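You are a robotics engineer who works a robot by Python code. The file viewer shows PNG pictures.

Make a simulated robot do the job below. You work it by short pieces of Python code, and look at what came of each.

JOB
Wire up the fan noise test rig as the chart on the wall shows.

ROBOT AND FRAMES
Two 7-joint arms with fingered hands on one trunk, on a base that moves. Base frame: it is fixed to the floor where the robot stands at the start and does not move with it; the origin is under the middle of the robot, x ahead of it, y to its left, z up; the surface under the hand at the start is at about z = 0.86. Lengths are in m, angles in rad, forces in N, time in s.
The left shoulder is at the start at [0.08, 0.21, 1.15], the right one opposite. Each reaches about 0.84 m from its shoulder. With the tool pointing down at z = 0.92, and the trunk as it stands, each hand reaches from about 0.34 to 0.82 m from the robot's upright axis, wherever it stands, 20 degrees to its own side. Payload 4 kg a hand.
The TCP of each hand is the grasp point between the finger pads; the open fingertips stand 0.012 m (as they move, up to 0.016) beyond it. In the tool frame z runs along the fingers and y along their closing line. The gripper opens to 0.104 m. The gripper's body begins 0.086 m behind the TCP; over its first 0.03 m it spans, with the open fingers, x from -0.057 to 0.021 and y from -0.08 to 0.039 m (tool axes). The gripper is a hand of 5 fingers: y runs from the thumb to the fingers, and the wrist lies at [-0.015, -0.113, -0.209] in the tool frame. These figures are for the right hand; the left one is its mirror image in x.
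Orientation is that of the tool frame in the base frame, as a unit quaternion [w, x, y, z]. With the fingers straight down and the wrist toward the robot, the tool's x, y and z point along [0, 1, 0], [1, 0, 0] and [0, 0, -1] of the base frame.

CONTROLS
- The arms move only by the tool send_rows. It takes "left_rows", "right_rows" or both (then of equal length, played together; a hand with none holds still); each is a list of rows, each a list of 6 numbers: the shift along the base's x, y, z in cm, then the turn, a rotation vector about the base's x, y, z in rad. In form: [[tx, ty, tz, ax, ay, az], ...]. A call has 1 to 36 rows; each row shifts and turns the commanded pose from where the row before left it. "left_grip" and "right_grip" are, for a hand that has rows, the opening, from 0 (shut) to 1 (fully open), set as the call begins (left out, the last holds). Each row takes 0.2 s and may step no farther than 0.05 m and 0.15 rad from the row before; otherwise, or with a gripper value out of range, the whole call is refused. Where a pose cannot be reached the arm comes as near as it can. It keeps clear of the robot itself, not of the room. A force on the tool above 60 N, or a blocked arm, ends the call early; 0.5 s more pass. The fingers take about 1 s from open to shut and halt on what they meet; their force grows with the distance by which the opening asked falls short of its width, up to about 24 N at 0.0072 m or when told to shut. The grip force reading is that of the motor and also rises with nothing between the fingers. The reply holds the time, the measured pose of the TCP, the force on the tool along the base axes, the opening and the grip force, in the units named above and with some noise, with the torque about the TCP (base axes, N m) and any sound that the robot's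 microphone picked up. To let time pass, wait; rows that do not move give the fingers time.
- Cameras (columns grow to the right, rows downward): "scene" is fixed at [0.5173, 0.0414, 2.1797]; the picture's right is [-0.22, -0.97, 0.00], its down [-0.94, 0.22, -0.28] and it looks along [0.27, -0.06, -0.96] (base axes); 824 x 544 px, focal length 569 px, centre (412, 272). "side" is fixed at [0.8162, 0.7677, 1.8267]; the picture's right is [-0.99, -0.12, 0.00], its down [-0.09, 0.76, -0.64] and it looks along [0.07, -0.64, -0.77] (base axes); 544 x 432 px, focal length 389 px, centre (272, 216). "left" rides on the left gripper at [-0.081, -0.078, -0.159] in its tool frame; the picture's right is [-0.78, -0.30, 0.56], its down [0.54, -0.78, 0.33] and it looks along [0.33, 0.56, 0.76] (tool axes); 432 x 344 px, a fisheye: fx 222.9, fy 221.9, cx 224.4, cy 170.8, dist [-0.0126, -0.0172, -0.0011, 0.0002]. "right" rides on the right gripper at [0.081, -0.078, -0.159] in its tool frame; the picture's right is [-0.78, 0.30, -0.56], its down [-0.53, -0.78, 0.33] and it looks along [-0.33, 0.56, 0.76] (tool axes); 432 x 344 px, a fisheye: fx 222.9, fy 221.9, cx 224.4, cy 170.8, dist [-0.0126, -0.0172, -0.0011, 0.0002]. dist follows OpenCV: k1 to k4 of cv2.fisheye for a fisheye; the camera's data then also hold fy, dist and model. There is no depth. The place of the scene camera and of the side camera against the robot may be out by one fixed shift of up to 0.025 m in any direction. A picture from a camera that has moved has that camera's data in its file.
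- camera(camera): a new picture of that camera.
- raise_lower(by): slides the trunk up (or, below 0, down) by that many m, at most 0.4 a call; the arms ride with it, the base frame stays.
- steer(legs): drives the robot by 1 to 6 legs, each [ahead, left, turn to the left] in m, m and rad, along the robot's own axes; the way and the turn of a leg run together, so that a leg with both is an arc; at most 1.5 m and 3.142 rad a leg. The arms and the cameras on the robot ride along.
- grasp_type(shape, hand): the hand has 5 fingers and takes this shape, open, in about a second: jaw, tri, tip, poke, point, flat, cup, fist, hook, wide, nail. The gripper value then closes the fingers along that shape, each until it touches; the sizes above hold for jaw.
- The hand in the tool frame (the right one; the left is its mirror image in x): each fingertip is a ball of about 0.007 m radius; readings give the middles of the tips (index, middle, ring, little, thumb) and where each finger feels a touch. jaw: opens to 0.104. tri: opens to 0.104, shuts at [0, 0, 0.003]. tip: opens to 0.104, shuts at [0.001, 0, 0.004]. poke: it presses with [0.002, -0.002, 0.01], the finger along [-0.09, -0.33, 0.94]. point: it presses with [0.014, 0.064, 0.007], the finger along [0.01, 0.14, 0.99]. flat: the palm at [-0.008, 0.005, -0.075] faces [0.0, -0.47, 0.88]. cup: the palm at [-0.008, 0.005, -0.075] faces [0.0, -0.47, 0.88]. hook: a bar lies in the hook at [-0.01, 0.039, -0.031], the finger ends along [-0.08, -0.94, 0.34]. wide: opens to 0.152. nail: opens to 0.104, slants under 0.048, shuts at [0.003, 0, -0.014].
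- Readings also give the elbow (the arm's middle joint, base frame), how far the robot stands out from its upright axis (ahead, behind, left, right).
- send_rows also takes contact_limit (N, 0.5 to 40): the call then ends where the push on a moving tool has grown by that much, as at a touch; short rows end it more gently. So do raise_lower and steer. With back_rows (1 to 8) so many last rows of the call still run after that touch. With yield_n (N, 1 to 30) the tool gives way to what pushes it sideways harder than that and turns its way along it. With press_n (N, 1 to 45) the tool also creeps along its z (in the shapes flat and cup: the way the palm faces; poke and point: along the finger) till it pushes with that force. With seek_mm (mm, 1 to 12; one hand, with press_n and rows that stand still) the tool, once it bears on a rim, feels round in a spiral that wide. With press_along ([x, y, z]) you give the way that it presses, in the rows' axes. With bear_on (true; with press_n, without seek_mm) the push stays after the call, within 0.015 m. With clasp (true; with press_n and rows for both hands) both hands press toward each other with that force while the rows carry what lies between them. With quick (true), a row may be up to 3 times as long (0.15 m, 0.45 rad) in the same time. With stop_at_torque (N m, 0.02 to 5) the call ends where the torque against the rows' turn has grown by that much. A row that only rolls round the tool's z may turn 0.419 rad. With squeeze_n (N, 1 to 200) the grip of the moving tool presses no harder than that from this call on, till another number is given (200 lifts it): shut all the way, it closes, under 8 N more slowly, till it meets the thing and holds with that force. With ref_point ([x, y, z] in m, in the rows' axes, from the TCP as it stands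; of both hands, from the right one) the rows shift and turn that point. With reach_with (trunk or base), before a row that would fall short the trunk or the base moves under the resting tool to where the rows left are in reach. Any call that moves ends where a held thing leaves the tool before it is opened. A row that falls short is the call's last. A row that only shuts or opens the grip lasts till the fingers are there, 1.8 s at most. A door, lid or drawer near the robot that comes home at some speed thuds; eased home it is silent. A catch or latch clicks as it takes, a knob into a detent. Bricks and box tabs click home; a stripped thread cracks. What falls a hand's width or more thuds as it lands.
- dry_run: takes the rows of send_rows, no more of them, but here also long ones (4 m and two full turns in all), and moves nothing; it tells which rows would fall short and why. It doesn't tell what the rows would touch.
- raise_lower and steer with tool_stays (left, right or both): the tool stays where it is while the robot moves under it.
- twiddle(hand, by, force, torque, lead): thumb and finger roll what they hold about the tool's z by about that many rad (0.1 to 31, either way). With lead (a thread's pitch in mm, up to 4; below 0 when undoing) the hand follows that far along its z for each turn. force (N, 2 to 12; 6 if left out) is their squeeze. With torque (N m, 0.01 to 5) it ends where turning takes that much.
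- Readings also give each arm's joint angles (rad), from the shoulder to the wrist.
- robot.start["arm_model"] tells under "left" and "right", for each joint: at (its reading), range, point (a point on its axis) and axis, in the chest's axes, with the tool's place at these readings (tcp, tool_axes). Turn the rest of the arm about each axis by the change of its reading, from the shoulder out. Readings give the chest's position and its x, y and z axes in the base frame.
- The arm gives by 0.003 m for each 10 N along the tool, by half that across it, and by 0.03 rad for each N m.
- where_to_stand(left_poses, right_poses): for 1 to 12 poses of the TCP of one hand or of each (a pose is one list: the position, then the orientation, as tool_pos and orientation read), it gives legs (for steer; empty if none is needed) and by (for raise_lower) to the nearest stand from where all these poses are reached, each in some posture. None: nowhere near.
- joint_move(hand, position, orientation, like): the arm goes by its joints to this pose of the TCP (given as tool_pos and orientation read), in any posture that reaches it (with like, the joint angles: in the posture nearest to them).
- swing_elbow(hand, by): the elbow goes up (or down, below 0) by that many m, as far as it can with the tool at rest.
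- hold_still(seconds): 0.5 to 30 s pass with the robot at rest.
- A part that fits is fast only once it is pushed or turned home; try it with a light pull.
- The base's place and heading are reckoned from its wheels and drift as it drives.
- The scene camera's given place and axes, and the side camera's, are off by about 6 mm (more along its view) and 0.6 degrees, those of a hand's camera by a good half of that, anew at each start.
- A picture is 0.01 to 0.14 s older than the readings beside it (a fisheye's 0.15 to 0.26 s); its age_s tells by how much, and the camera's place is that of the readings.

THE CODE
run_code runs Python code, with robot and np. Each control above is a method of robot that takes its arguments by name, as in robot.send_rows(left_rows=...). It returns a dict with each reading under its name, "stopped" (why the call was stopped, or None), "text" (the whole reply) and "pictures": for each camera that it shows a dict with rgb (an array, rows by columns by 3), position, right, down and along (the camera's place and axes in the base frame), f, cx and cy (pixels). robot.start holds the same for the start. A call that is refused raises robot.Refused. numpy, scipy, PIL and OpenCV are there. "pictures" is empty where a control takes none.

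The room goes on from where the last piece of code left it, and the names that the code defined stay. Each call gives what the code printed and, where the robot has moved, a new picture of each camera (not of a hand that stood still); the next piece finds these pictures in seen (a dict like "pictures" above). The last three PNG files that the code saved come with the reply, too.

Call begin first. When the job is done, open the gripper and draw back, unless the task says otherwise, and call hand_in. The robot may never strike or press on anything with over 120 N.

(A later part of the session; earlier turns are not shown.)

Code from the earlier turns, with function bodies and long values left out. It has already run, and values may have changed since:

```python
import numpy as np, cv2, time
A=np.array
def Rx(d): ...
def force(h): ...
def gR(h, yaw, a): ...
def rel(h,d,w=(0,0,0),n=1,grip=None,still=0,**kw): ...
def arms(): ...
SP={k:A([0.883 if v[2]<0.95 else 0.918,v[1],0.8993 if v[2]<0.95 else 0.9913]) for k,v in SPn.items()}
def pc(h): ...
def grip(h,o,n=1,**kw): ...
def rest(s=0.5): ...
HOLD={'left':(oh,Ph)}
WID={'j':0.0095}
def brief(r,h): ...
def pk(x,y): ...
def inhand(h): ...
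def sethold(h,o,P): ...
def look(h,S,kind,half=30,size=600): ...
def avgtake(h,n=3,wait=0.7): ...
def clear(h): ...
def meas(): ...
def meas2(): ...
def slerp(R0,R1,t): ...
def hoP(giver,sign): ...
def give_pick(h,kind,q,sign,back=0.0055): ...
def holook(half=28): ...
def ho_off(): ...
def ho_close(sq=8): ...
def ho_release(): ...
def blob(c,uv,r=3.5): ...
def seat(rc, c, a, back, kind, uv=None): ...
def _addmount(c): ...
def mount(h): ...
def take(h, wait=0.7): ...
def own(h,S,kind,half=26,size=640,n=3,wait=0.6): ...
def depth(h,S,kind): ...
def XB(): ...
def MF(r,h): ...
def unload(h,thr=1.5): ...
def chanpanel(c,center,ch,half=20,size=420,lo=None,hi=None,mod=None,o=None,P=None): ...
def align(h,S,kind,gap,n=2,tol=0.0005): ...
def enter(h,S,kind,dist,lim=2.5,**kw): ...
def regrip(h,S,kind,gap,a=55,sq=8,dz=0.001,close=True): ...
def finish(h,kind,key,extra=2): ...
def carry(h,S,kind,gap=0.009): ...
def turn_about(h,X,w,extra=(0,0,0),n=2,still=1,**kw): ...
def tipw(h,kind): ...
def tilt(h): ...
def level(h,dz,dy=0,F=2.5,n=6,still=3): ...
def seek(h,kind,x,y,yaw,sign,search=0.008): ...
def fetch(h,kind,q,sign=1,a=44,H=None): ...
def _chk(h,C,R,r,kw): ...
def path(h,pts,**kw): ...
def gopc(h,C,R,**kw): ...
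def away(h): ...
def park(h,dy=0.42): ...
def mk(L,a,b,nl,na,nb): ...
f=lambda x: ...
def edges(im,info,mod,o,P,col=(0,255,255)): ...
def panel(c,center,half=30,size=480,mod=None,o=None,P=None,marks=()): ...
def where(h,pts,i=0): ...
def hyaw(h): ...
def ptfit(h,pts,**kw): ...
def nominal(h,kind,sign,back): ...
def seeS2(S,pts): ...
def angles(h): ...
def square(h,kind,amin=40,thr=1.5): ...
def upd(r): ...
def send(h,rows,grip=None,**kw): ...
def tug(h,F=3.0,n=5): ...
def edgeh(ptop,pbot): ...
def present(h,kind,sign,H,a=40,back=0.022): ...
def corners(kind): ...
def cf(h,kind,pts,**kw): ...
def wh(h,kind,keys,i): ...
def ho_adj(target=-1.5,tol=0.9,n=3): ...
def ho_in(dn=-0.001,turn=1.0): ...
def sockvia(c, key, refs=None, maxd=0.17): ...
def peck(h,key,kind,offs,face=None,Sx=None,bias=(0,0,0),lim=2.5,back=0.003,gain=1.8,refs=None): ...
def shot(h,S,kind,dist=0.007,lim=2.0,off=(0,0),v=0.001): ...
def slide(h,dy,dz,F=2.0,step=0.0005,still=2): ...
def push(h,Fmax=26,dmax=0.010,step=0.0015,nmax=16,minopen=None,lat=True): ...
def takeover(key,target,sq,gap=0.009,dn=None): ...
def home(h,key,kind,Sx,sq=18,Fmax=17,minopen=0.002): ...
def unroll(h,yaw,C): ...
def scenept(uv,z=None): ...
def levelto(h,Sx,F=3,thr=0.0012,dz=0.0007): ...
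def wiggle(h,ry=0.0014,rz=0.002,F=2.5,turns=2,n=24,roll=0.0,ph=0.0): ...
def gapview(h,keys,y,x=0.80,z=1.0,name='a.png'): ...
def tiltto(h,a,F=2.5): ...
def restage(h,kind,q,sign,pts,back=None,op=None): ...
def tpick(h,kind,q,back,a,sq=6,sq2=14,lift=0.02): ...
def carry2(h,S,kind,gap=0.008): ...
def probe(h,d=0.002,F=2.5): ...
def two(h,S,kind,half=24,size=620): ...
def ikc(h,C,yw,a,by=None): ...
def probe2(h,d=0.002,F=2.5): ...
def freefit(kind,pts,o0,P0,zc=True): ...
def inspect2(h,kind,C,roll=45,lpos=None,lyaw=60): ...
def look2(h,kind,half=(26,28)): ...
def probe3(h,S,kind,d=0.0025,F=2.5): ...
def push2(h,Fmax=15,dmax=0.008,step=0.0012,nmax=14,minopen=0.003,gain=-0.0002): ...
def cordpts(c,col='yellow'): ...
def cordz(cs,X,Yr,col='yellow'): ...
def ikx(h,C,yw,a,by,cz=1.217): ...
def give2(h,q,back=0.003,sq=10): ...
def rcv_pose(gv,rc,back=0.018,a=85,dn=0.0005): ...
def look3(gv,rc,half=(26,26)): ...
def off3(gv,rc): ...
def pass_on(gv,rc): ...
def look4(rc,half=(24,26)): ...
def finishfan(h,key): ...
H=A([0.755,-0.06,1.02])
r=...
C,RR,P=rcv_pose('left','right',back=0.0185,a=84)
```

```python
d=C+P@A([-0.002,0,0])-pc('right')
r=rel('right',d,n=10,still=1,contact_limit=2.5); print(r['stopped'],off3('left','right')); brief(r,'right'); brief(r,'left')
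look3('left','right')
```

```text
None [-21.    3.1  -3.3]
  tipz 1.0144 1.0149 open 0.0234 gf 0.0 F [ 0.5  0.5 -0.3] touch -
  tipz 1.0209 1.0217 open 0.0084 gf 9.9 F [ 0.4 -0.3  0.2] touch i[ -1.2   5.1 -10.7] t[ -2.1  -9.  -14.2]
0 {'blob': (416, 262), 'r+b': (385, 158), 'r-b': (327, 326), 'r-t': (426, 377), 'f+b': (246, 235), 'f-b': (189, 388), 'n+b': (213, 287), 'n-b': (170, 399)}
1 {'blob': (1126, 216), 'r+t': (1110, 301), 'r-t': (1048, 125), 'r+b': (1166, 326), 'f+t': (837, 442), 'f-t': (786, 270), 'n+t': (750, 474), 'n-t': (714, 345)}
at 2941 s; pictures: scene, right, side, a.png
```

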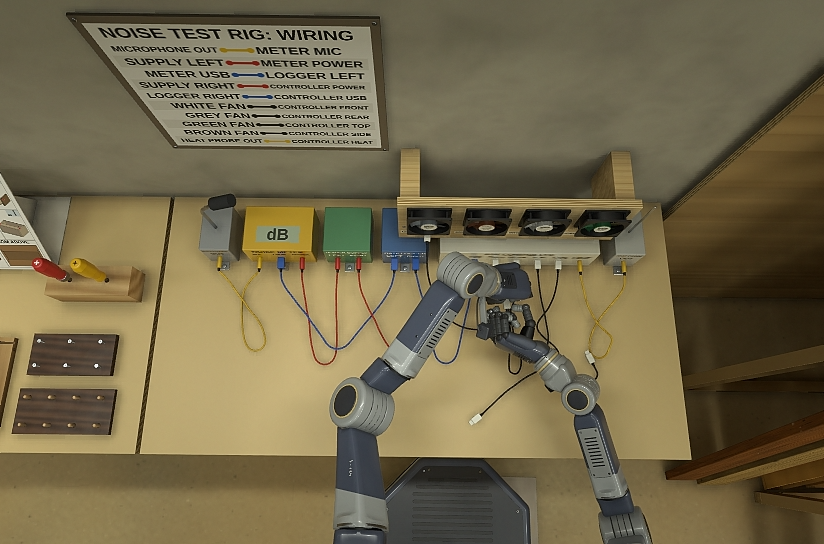

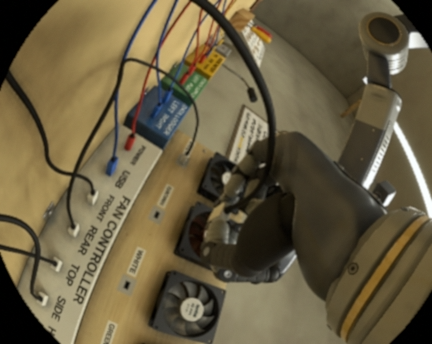

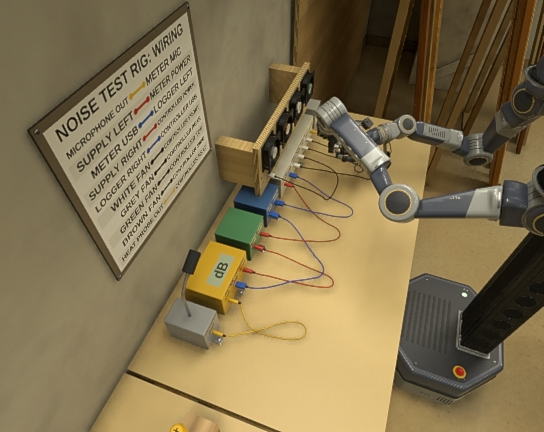

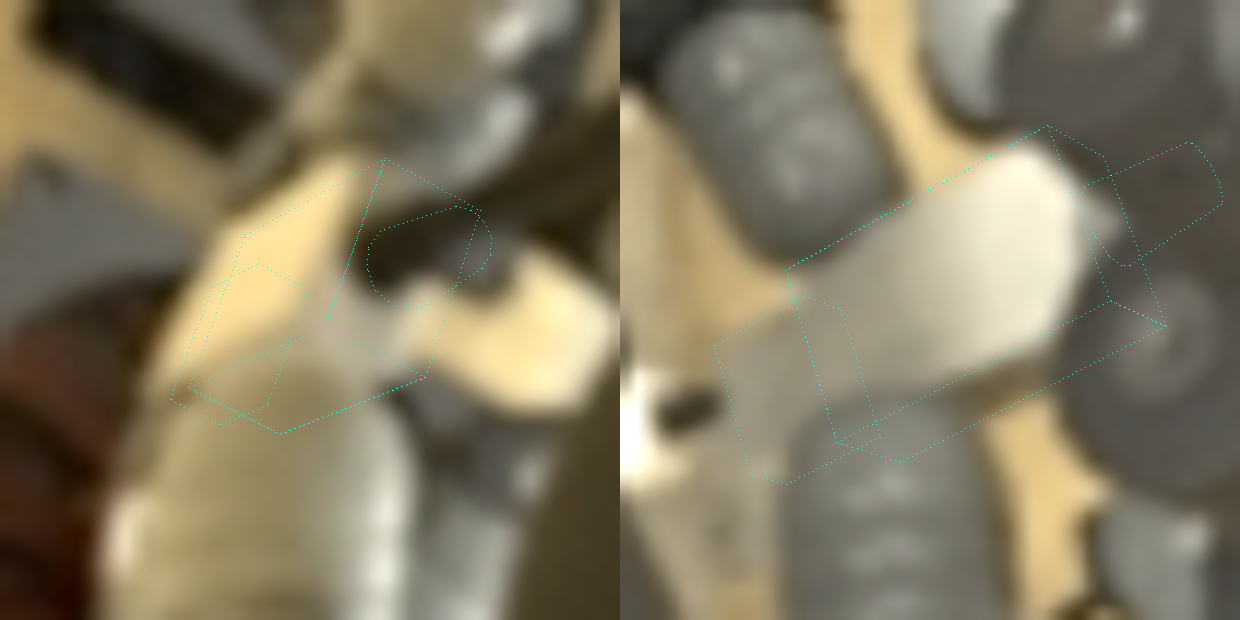

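```python
o0,P0=inhand('left'); keep=[x.copy() for x in HOLD['left']]
cf('left','f',[('blob',(388,255)),('r+b',(355,152)),('f-b',(160,378))],sp=(.0005,.003,.003),sa=(1,1)); print(off3('left','right'))
for i in range(3):
    rest(0.5); print(off3('left','right'), (pc('right')*1e3).round(1))
```

```text
pt fit shift [ 0.  -0.5 -2.2] pitch,yaw,roll [0.1 0.2 0.3] res px [-0.1 -0.   0.1 -0.1  0.   0.2]
[-21.    3.6  -1.1]
[-21.    3.6  -1. ] [ 738.2  -58.2 1013.8]
[-21.    3.7  -1.1] [ 738.2  -58.2 1013.7]
[-21.    3.7  -1.1] [ 738.2  -58.2 1013.7]
at 2942 s; pictures: scene, side
```

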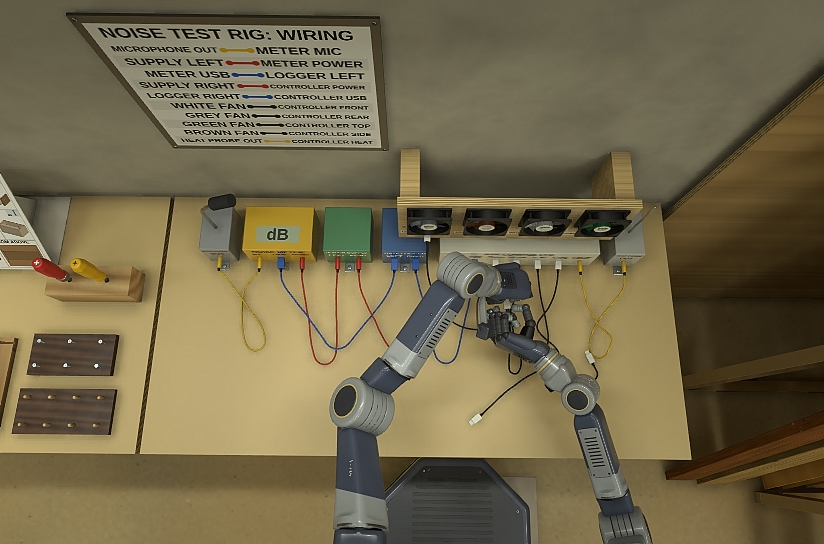

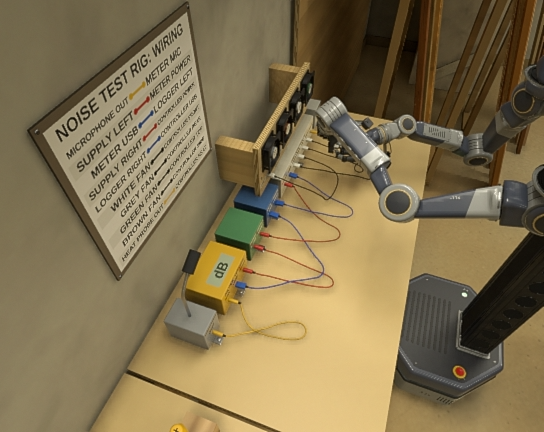

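```python
r=rel('right',P@A([0.001,-0.002,0.0018]),n=3,still=2,contact_limit=2.5); print(r['stopped'],off3('left','right')); brief(r,'right')
r=grip('right',0,5,squeeze_n=10); brief(r,'right'); brief(r,'left')
r=grip('right',0,3,squeeze_n=14); brief(r,'right'); brief(r,'left'); print(off3('left','right'))
look3('left','right')
```

```text
None [-19.5   0.6   1.7]
  tipz 1.0173 1.0178 open 0.0234 gf 0.0 F [-0.1  0.5  0.3] touch -
  tipz 1.0158 1.0166 open 0.0088 gf 9.9 F [ 0.1  1.4 -0.1] touch i[  0.5   6.  -10.6] t[  1.6  -7.8 -14.1]
  tipz 1.0208 1.0216 open 0.0092 gf 9.8 F [-0.2 -2.1 -1. ] touch i[-0.6  5.5 -9.4] t[ -1.9  -9.6 -14.6]
  tipz 1.0159 1.0163 open 0.0085 gf 14.3 F [-0.6  1.7  0.4] touch i[  0.7   5.4 -11.3] t[  1.5  -7.6 -14.2]
  tipz 1.0211 1.0217 open 0.0097 gf 9.7 F [ 0.2 -1.8  0.5] touch i[ -1.2   5.1 -12.3] t[ -1.9  -8.6 -14.1]
[-19.1   1.4   1.5]
0 {'blob': (413, 262), 'r+b': (382, 158), 'r-b': (321, 326), 'r-t': (422, 380), 'f+b': (246, 241), 'f-b': (186, 394), 'n+b': (213, 296), 'n-b': (169, 408)}
1 {'blob': (1126, 217), 'r+t': (1111, 301), 'r-t': (1048, 128), 'r+b': (1166, 326), 'f+t': (840, 442), 'f-t': (789, 272), 'n+t': (755, 473), 'n-t': (719, 347)}
at 2947 s; pictures: scene, right, side, a.png
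```

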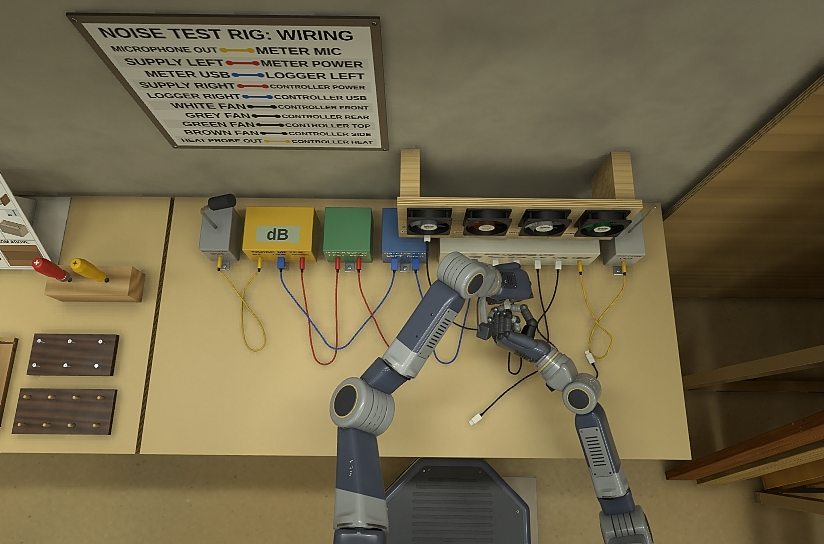

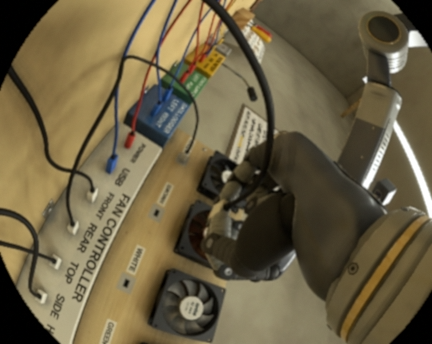

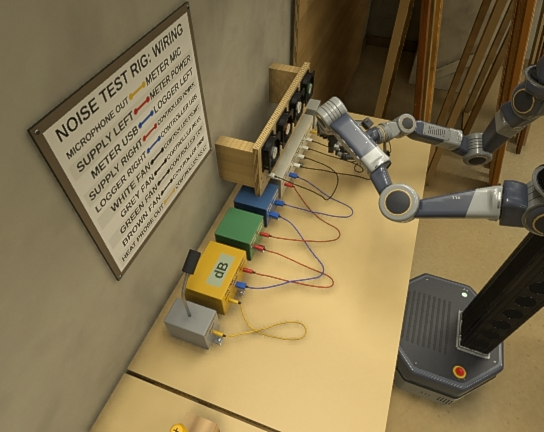

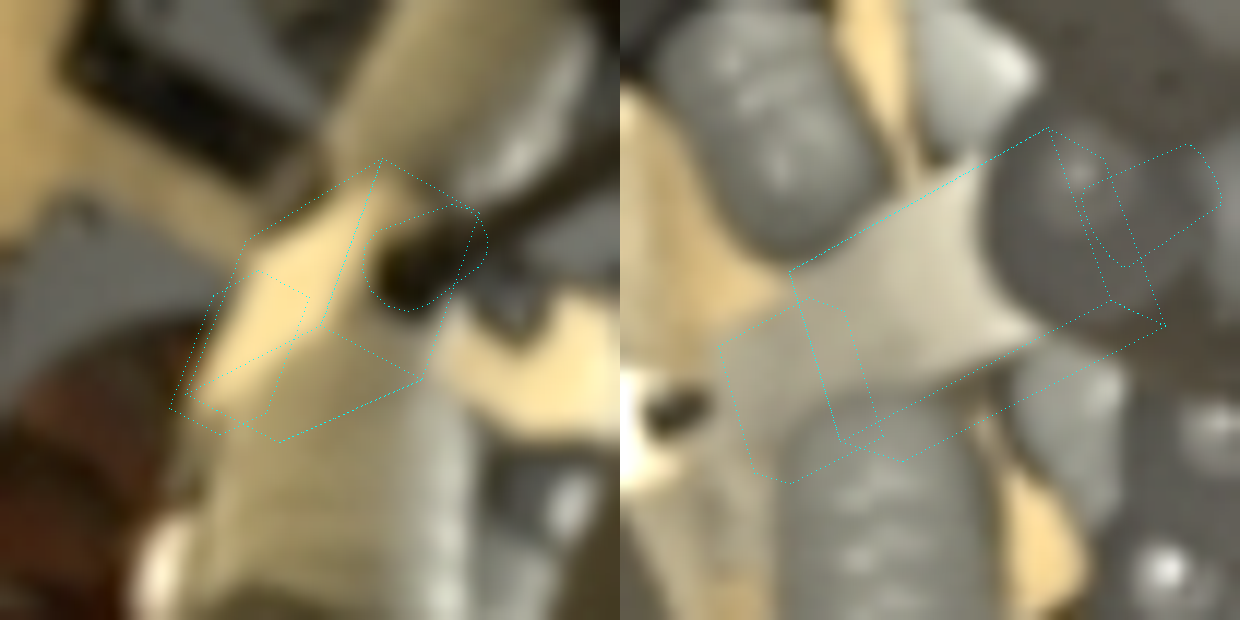

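```python
pass_on('left','right'); look4('right')
```

```text
tipz 1.0151 1.0173 open 0.0084 gf 13.9 F [-0.4 -0.6 -0.7] touch i[  2.    5.5 -10.5] t[  1.2  -7.5 -12.7]
  tipz 1.0152 1.0173 open 0.0084 gf 14.2 F [ 0.  -0.1 -0.2] touch i[  2.8   6.  -11. ] t[  1.9  -7.7 -13.6]
0 {'blob': (421, 259), 'r+b': (389, 146), 'r-b': (322, 327), 'f+b': (240, 235), 'f-b': (176, 401), 'n+b': (205, 295), 'n-b': (158, 417)}
1 {'f+t': (872, 418), 'f-t': (807, 261), 'n+t': (777, 455), 'n-t': (730, 338), 'n+b': (801, 468), 'f+b': (911, 442)}
at 2952 s; pictures: scene, left, side, a.png
```

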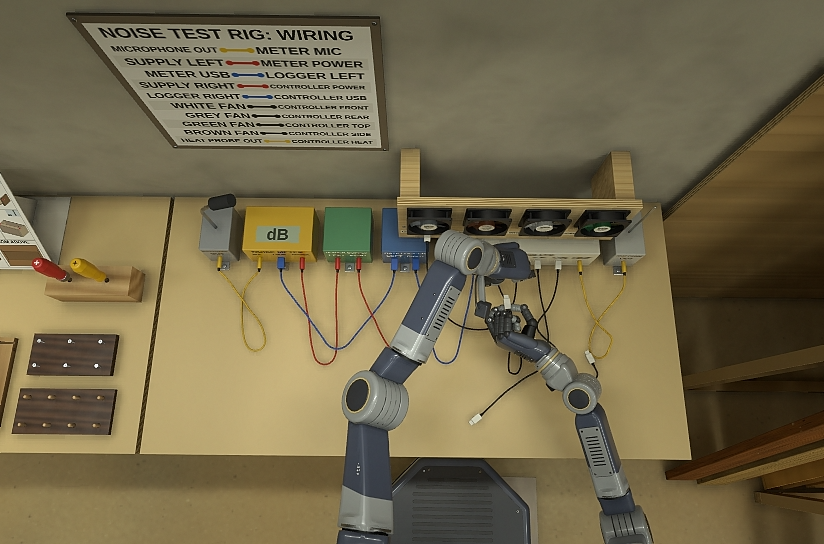

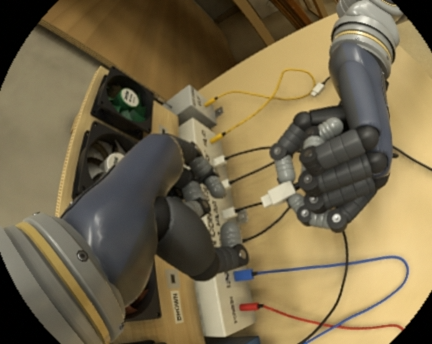

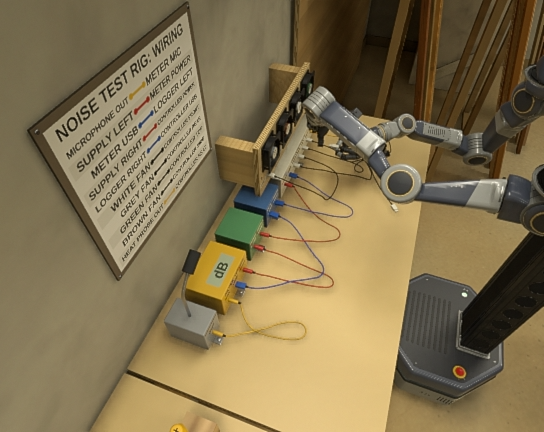

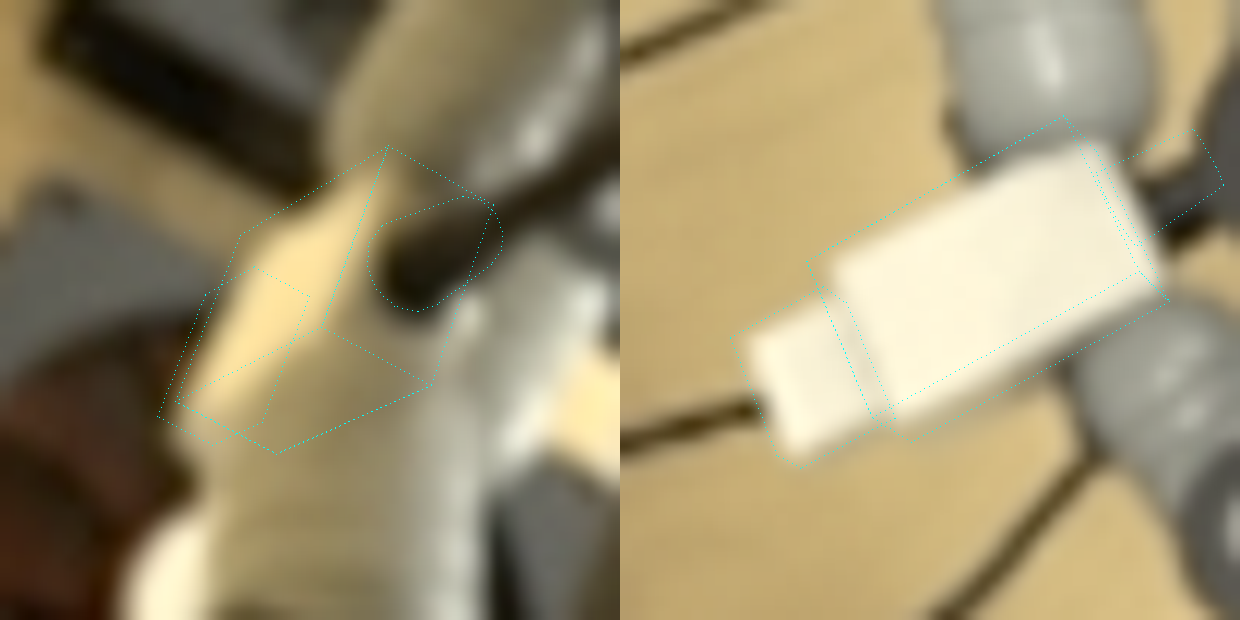

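```python
cf('right','f',[('blob',(420,272)),('r+b',(385,160)),('n-b',(172,430)),('f+b',(250,243)),('f-t',(828,263)),('f+t',(893,420)),('n-t',(745,340)),('n+t',(795,460)),('r-t',(1090,135)),('r+t',(1160,287))],sp=(.003,.002,.002),sa=(8,6))
h='right'; o,P=inhand(h); print((P.T@(pc(h)-o)*1e3).round(1),angles(h))
rel('left',[0,0.03,0.03],n=3); path('left',[((0.74,0.10,1.12),gR('left',25,0)),((0.64,0.27,1.12),gR('left',60,0))],step=0.03)
S=SP['WHITE'].copy(); c=carry2(h,S,'f'); arms()
wh(h,'f',['blob','r+b','f+b','f-b','n-b','n-t'],0);wh(h,'f',['f+b','f-b','n-b','n-t'],1)
print(sockvia(c,'WHITE')-S)
```

```text
pt fit shift [-0.9  0.2  0. ] pitch,yaw,roll [-1.2  0.3 -8. ] res px [ 0.7 -1.6 -0.4 -1.5  0.6 -0.7 -0.9 -0.8 -1.  -0.2 -0.2  0.2 -0.6 -0.4 -0.3 -0.3 -1.1 -1.7 -0.  -0.9]
[-18.3   1.    1.6] [ 3.5  8.2 -7.6]
low elbow [ 0.4051 -0.3093  0.9832]
tip-socket mm [-8.8  0.3 -1.1]
  tipz 0.9912 0.9883 open 0.0081 gf 14.0 F [ 0.3  0.5 -0.6] touch i[  4.2   4.9 -11.5] t[  4.   -9.4 -15. ]
left tcp [0.64  0.27  1.105] elbow [0.387 0.438 1.09 ] q [0.958, 1.169, -0.761, 1.775, 1.227, -1.761, -0.033]
right tcp [ 0.897 -0.13   0.993] elbow [ 0.405 -0.309  0.983] q [0.482, 0.707, -0.744, 1.047, 1.929, -0.506, -2.841]
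chest [0.1586 0.0107 1.2219] base [ 0.1702 -0.0023  0.0654]
0 {'blob': (433, 265), 'r+b': (387, 159), 'f+b': (252, 247), 'f-b': (213, 416), 'n-b': (195, 426), 'n-t': (251, 446)}
1 {'f+b': (994, 93), 'f-b': (921, 407), 'n-b': (889, 426), 'n-t': (991, 462)}
[ 0.     -0.0009  0.0012]
at 2959 s; pictures: scene, right, left, side, a.png
```

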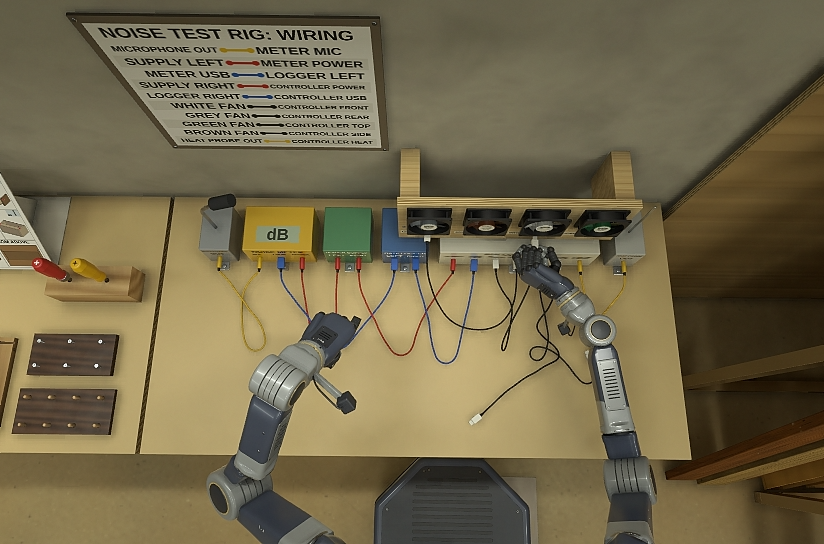

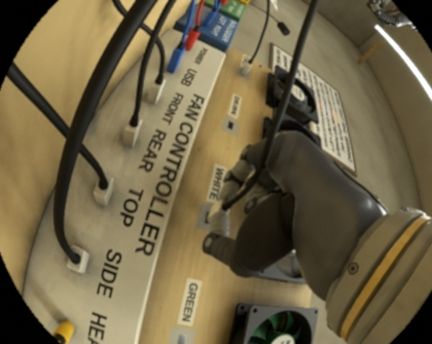

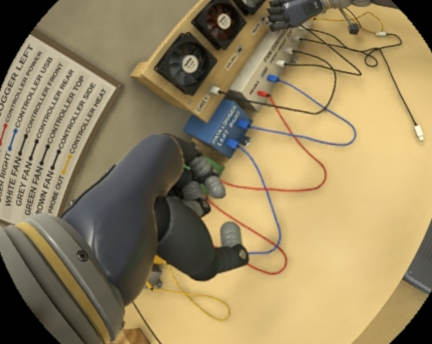

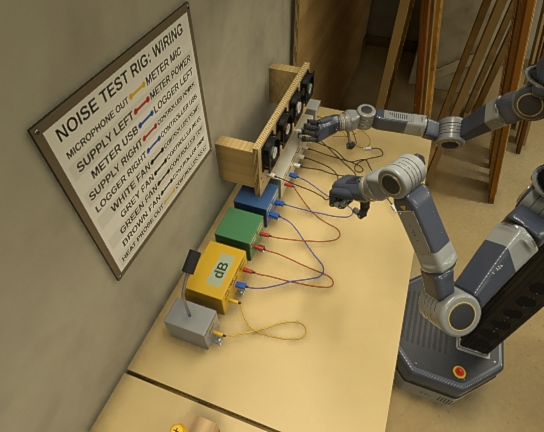

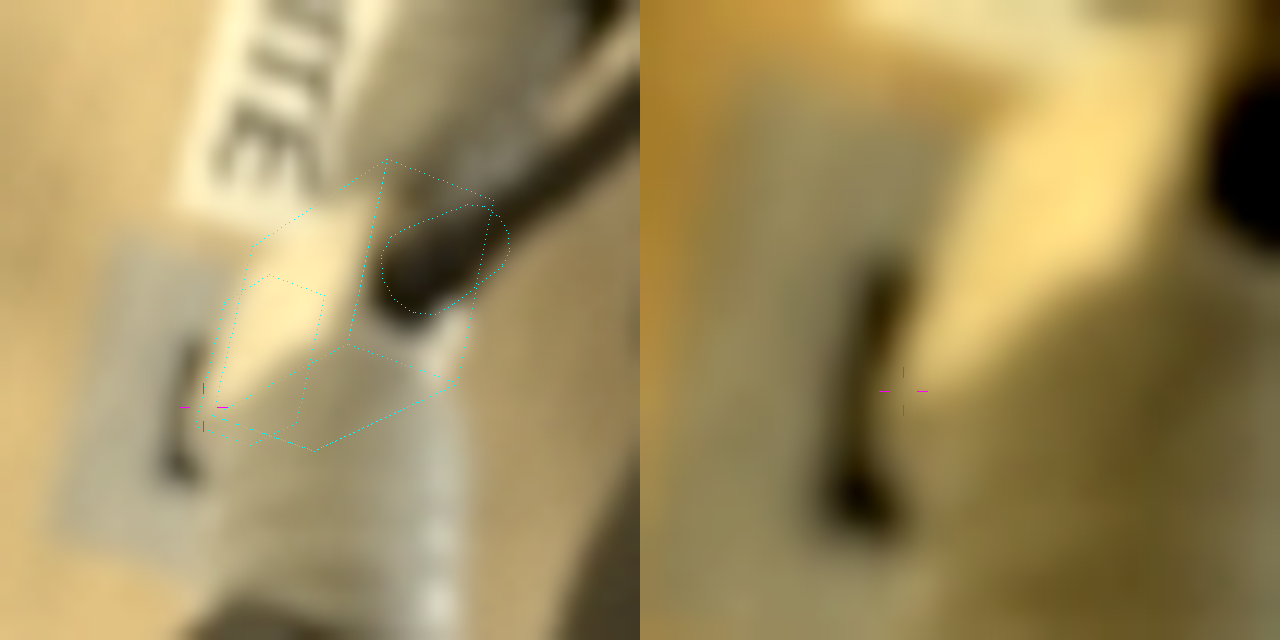

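```python
S2=seeS2(S,[((-0.00525,-0.0025),(815,518)),((0.00525,-0.0025),(865,260))])
cf(h,'f',[('blob',(420,278)),('f+b',(243,252)),('n-b',(872,438))],sp=(.0007,.002,.002),sa=(2,2),sr=1)
S=(S2+S+A([0,-0.0009,0.0012]))/2; print(depth(h,S,'f'),angles(h))
r=shot(h,S,'f',dist=0.006,off=(0,0))
c=own(h,S,'f')
```

```text
socket seen off by [[0.0, -1.2, 0.0], [0.0, -0.3, -0.4]]
pt fit shift [ 0.1 -1.  -0.6] pitch,yaw,roll [-0.1  0.7 -0. ] res px [ 0.1 -0.1 -0.   0.1 -0.  -0. ]
[-8.7  0.5 -2.1] [0.1 0.9 0.3]
offset [-8.7  0.5 -2.1]
depth [ 0.  -1.6 -0.2] F [-0. -0. -0.] touch pinch [-26.3  -0.1   2.1]
tip-socket mm [ 0.  -1.6 -0.2]
at 2963 s; pictures: scene, right, side, a.png
```

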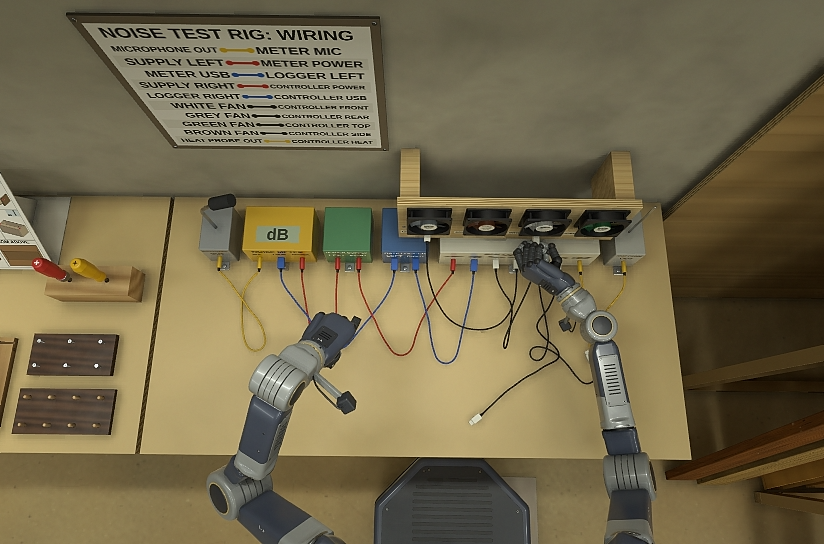

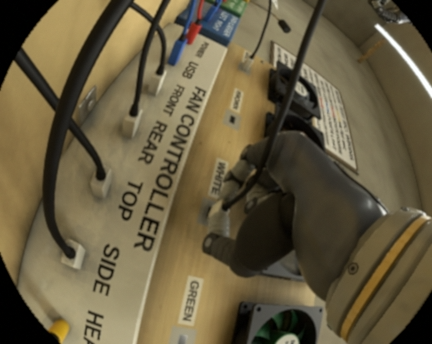

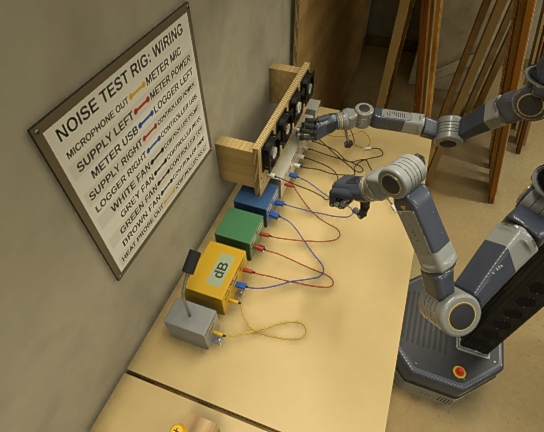

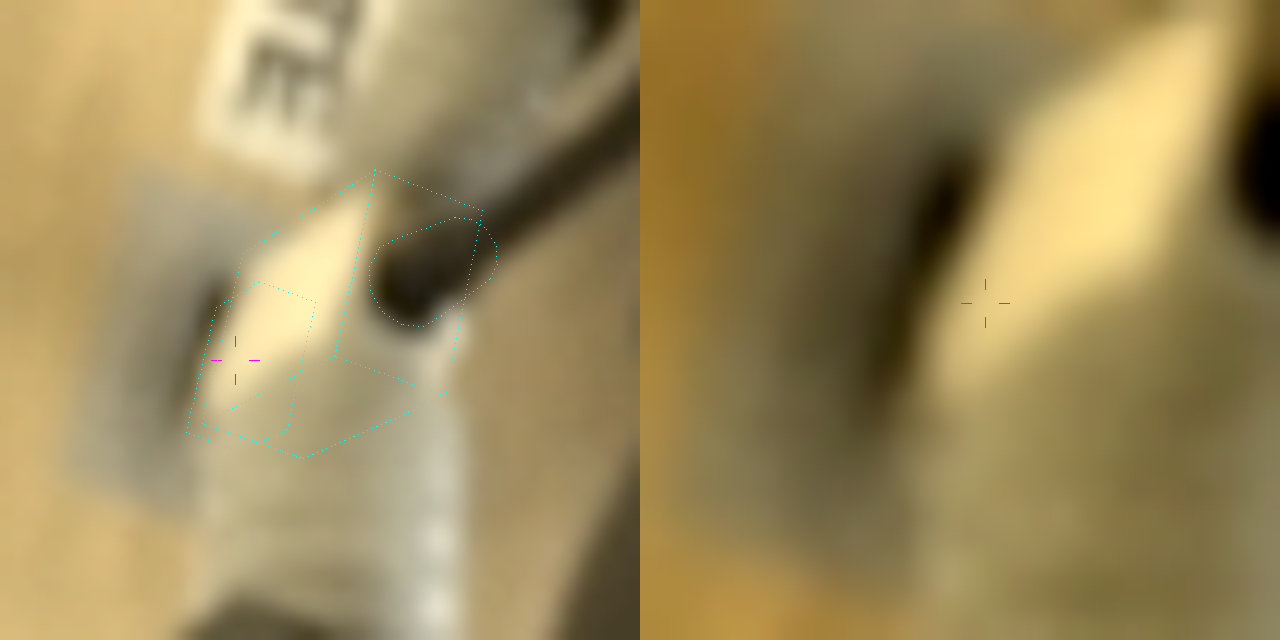

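```python
r=rel(h,[-0.001,0.002,-0.0006],n=3,still=2); print(depth(h,S,'f'))
r=slide(h,0.0003,0,F=2.0,still=5); print(depth(h,S,'f'))
c=own(h,S,'f')
```

```text
[-0.7  1.1 -0.2]
slide moved [0.8 0.  0.4] F [-1.  -0.1  0. ] None
[0.1 1.1 0.2]
tip-socket mm [0.2 0.9 0.2]
at 2966 s; pictures: scene, side, a.png
```

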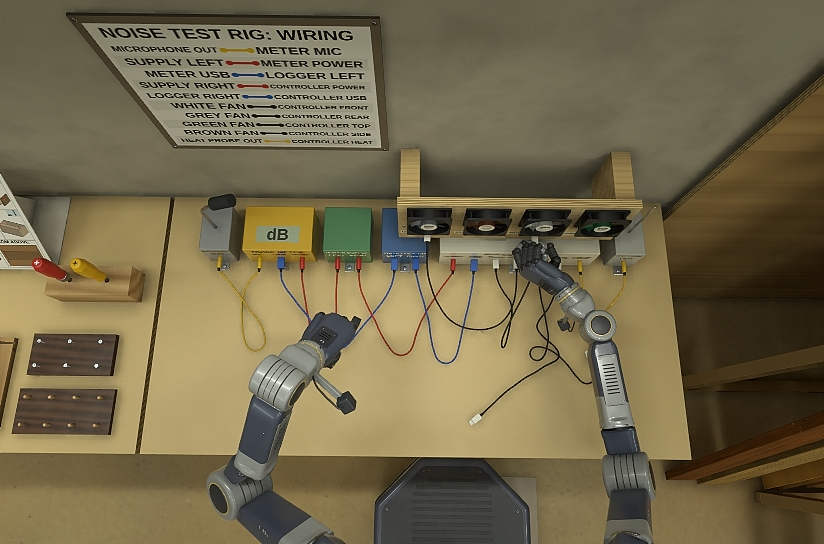

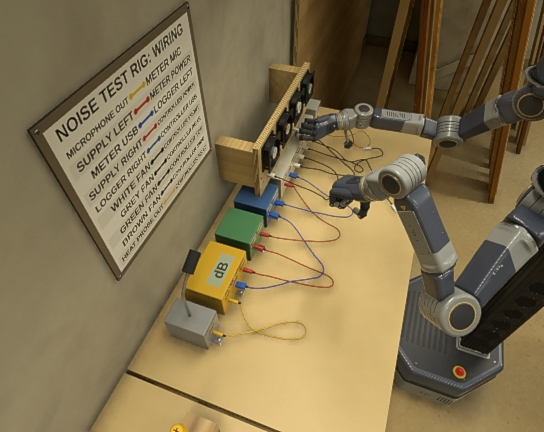

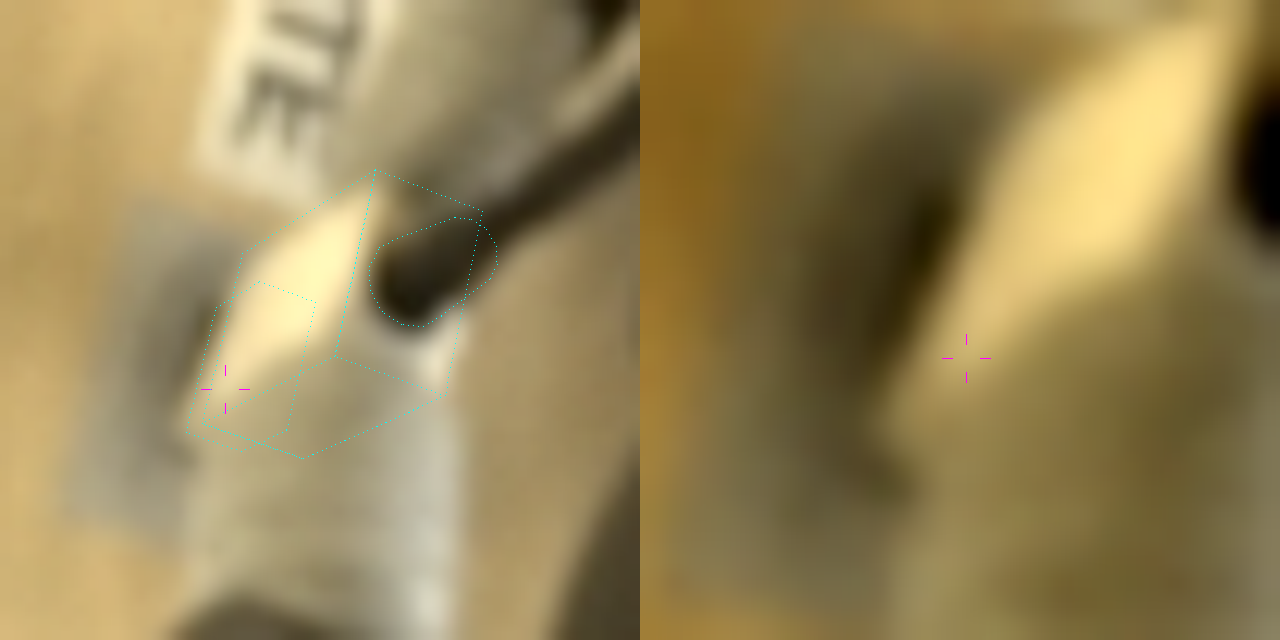

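```python
rel(h,[-0.002,0,0],n=1,still=1)
o,P=inhand(h); sethold(h,o,P@Rx(7)); print(angles(h), Rx(90)@A([0,1,0]))
o,P=inhand(h); turn_about(h,o+0.008*P[:,0],A([np.radians(-7),0,0]),n=3,still=2); print(angles(h),depth(h,S,'f'))
c=own(h,S,'f'); arms()
```

```text
[0.1 0.9 7.3] [0. 0. 1.]
[-0.1  0.8  0.3] [ 1.3  1.5 -1.1]
tip-socket mm [ 1.3  1.5 -1. ]
left tcp [0.64  0.27  1.106] elbow [0.387 0.438 1.09 ] q [0.958, 1.169, -0.761, 1.775, 1.227, -1.761, -0.033]
right tcp [ 0.907 -0.129  0.994] elbow [ 0.415 -0.318  0.995] q [0.489, 0.766, -0.815, 1.044, 1.796, -0.473, -2.745]
chest [0.1589 0.0085 1.2212] base [ 0.1702 -0.0023  0.0654]
at 2969 s; pictures: scene, right, side, a.png
```

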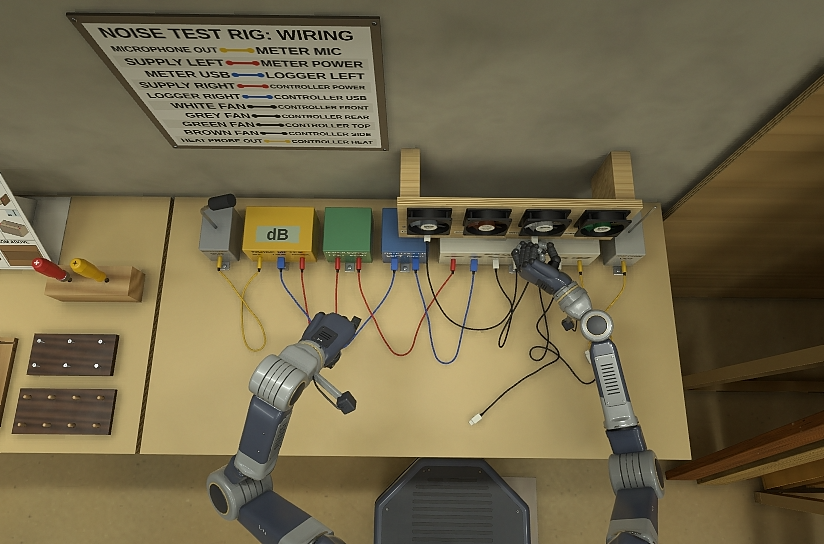

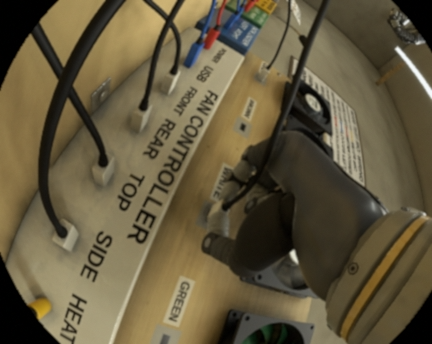

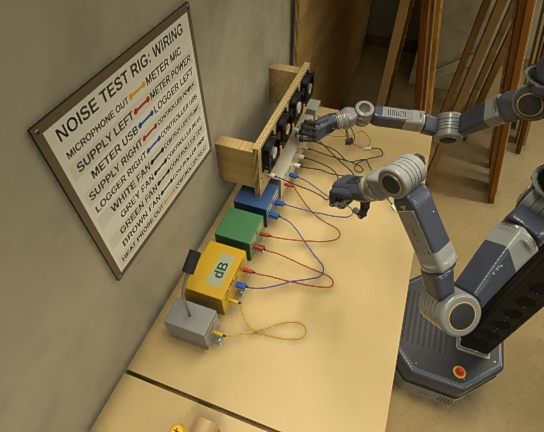

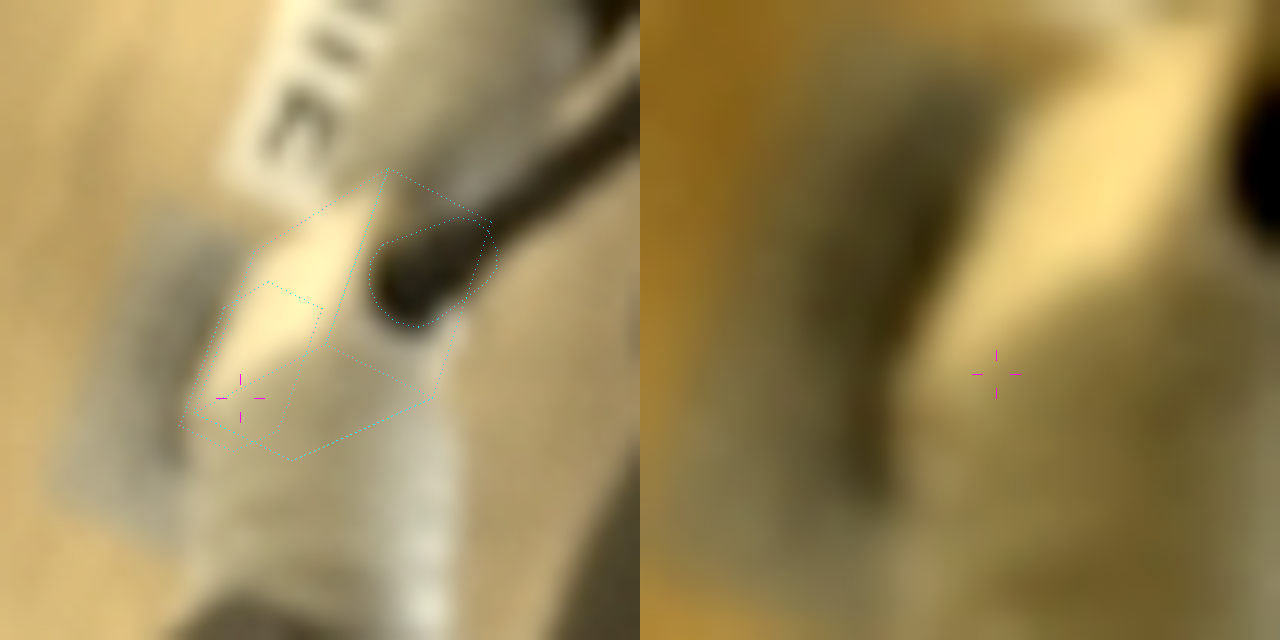

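```python
print(force(h))
r=slide(h,-0.0003,0.0003,F=2.5,still=5); print(depth(h,S,'f'))
probe3(h,S,'f',d=0.002)
c=own(h,S,'f')
```

```text
[-1.1252 -0.8209  0.2   ]
slide moved [-1.1 -0.1  0.2] F [-1.7  0.1  0.1] None
[ 0.2  1.4 -0.8]
  probe [-2.6 -1.5 -0.1] [ 0.4  1.8 -0.7]
  probe [-2.7  1.7  0.1] [0.5 0.  0. ]
  probe [-2.4  0.5  0.4] [ 0.7  0.6 -0.2]
tip-socket mm [ 0.9  1.4 -0.1]
at 2976 s; pictures: scene, side, a.png
```

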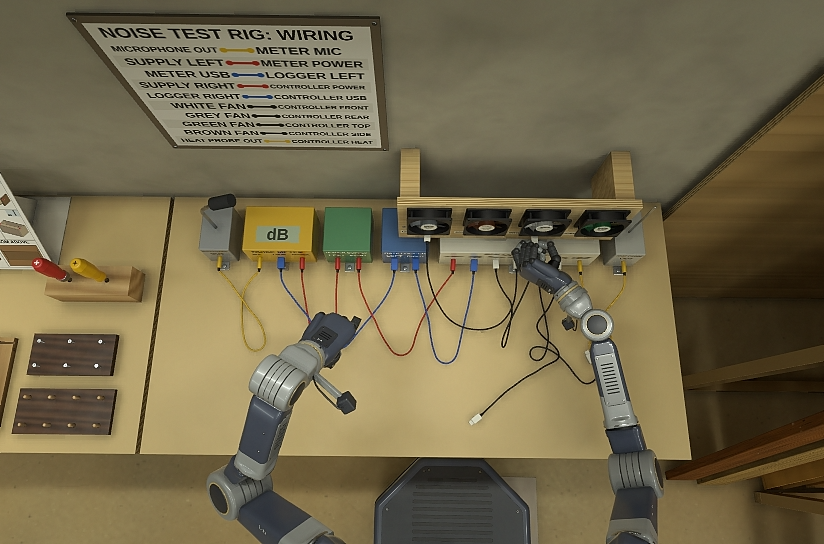

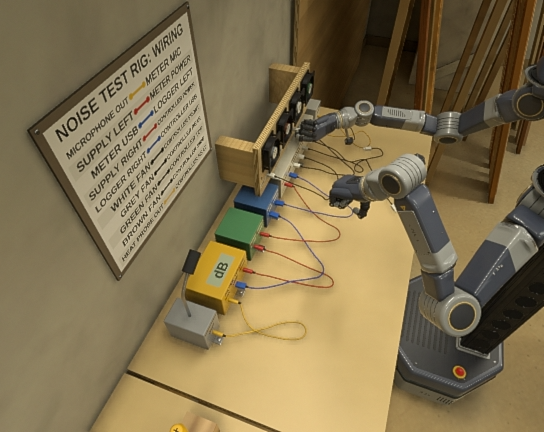

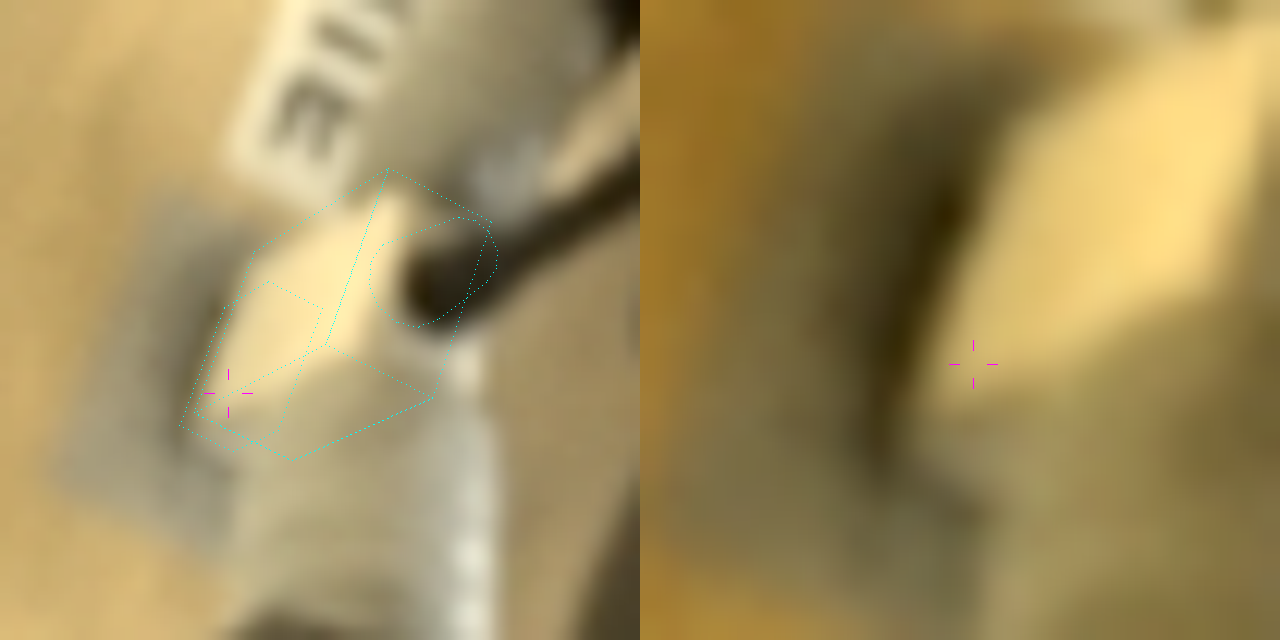

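```python
r=rel(h,[-0.001,-0.0003,-0.002],n=3,still=2); print(depth(h,S,'f'),MF(r,h).round(1))
r=slide(h,0.0,-0.0003,F=2.0,still=5); print(depth(h,S,'f'))
c=own(h,S,'f')
```

```text
[ 1.   0.6 -1.8] [-2.2  0.7  0.7]
slide moved [-0.2  0.5 -1. ] F [-2.1  1.7  0.5] None
[ 0.8  1.  -2.8]
tip-socket mm [ 0.8  1.  -2.8]
at 2979 s; pictures: scene, side, a.png
```

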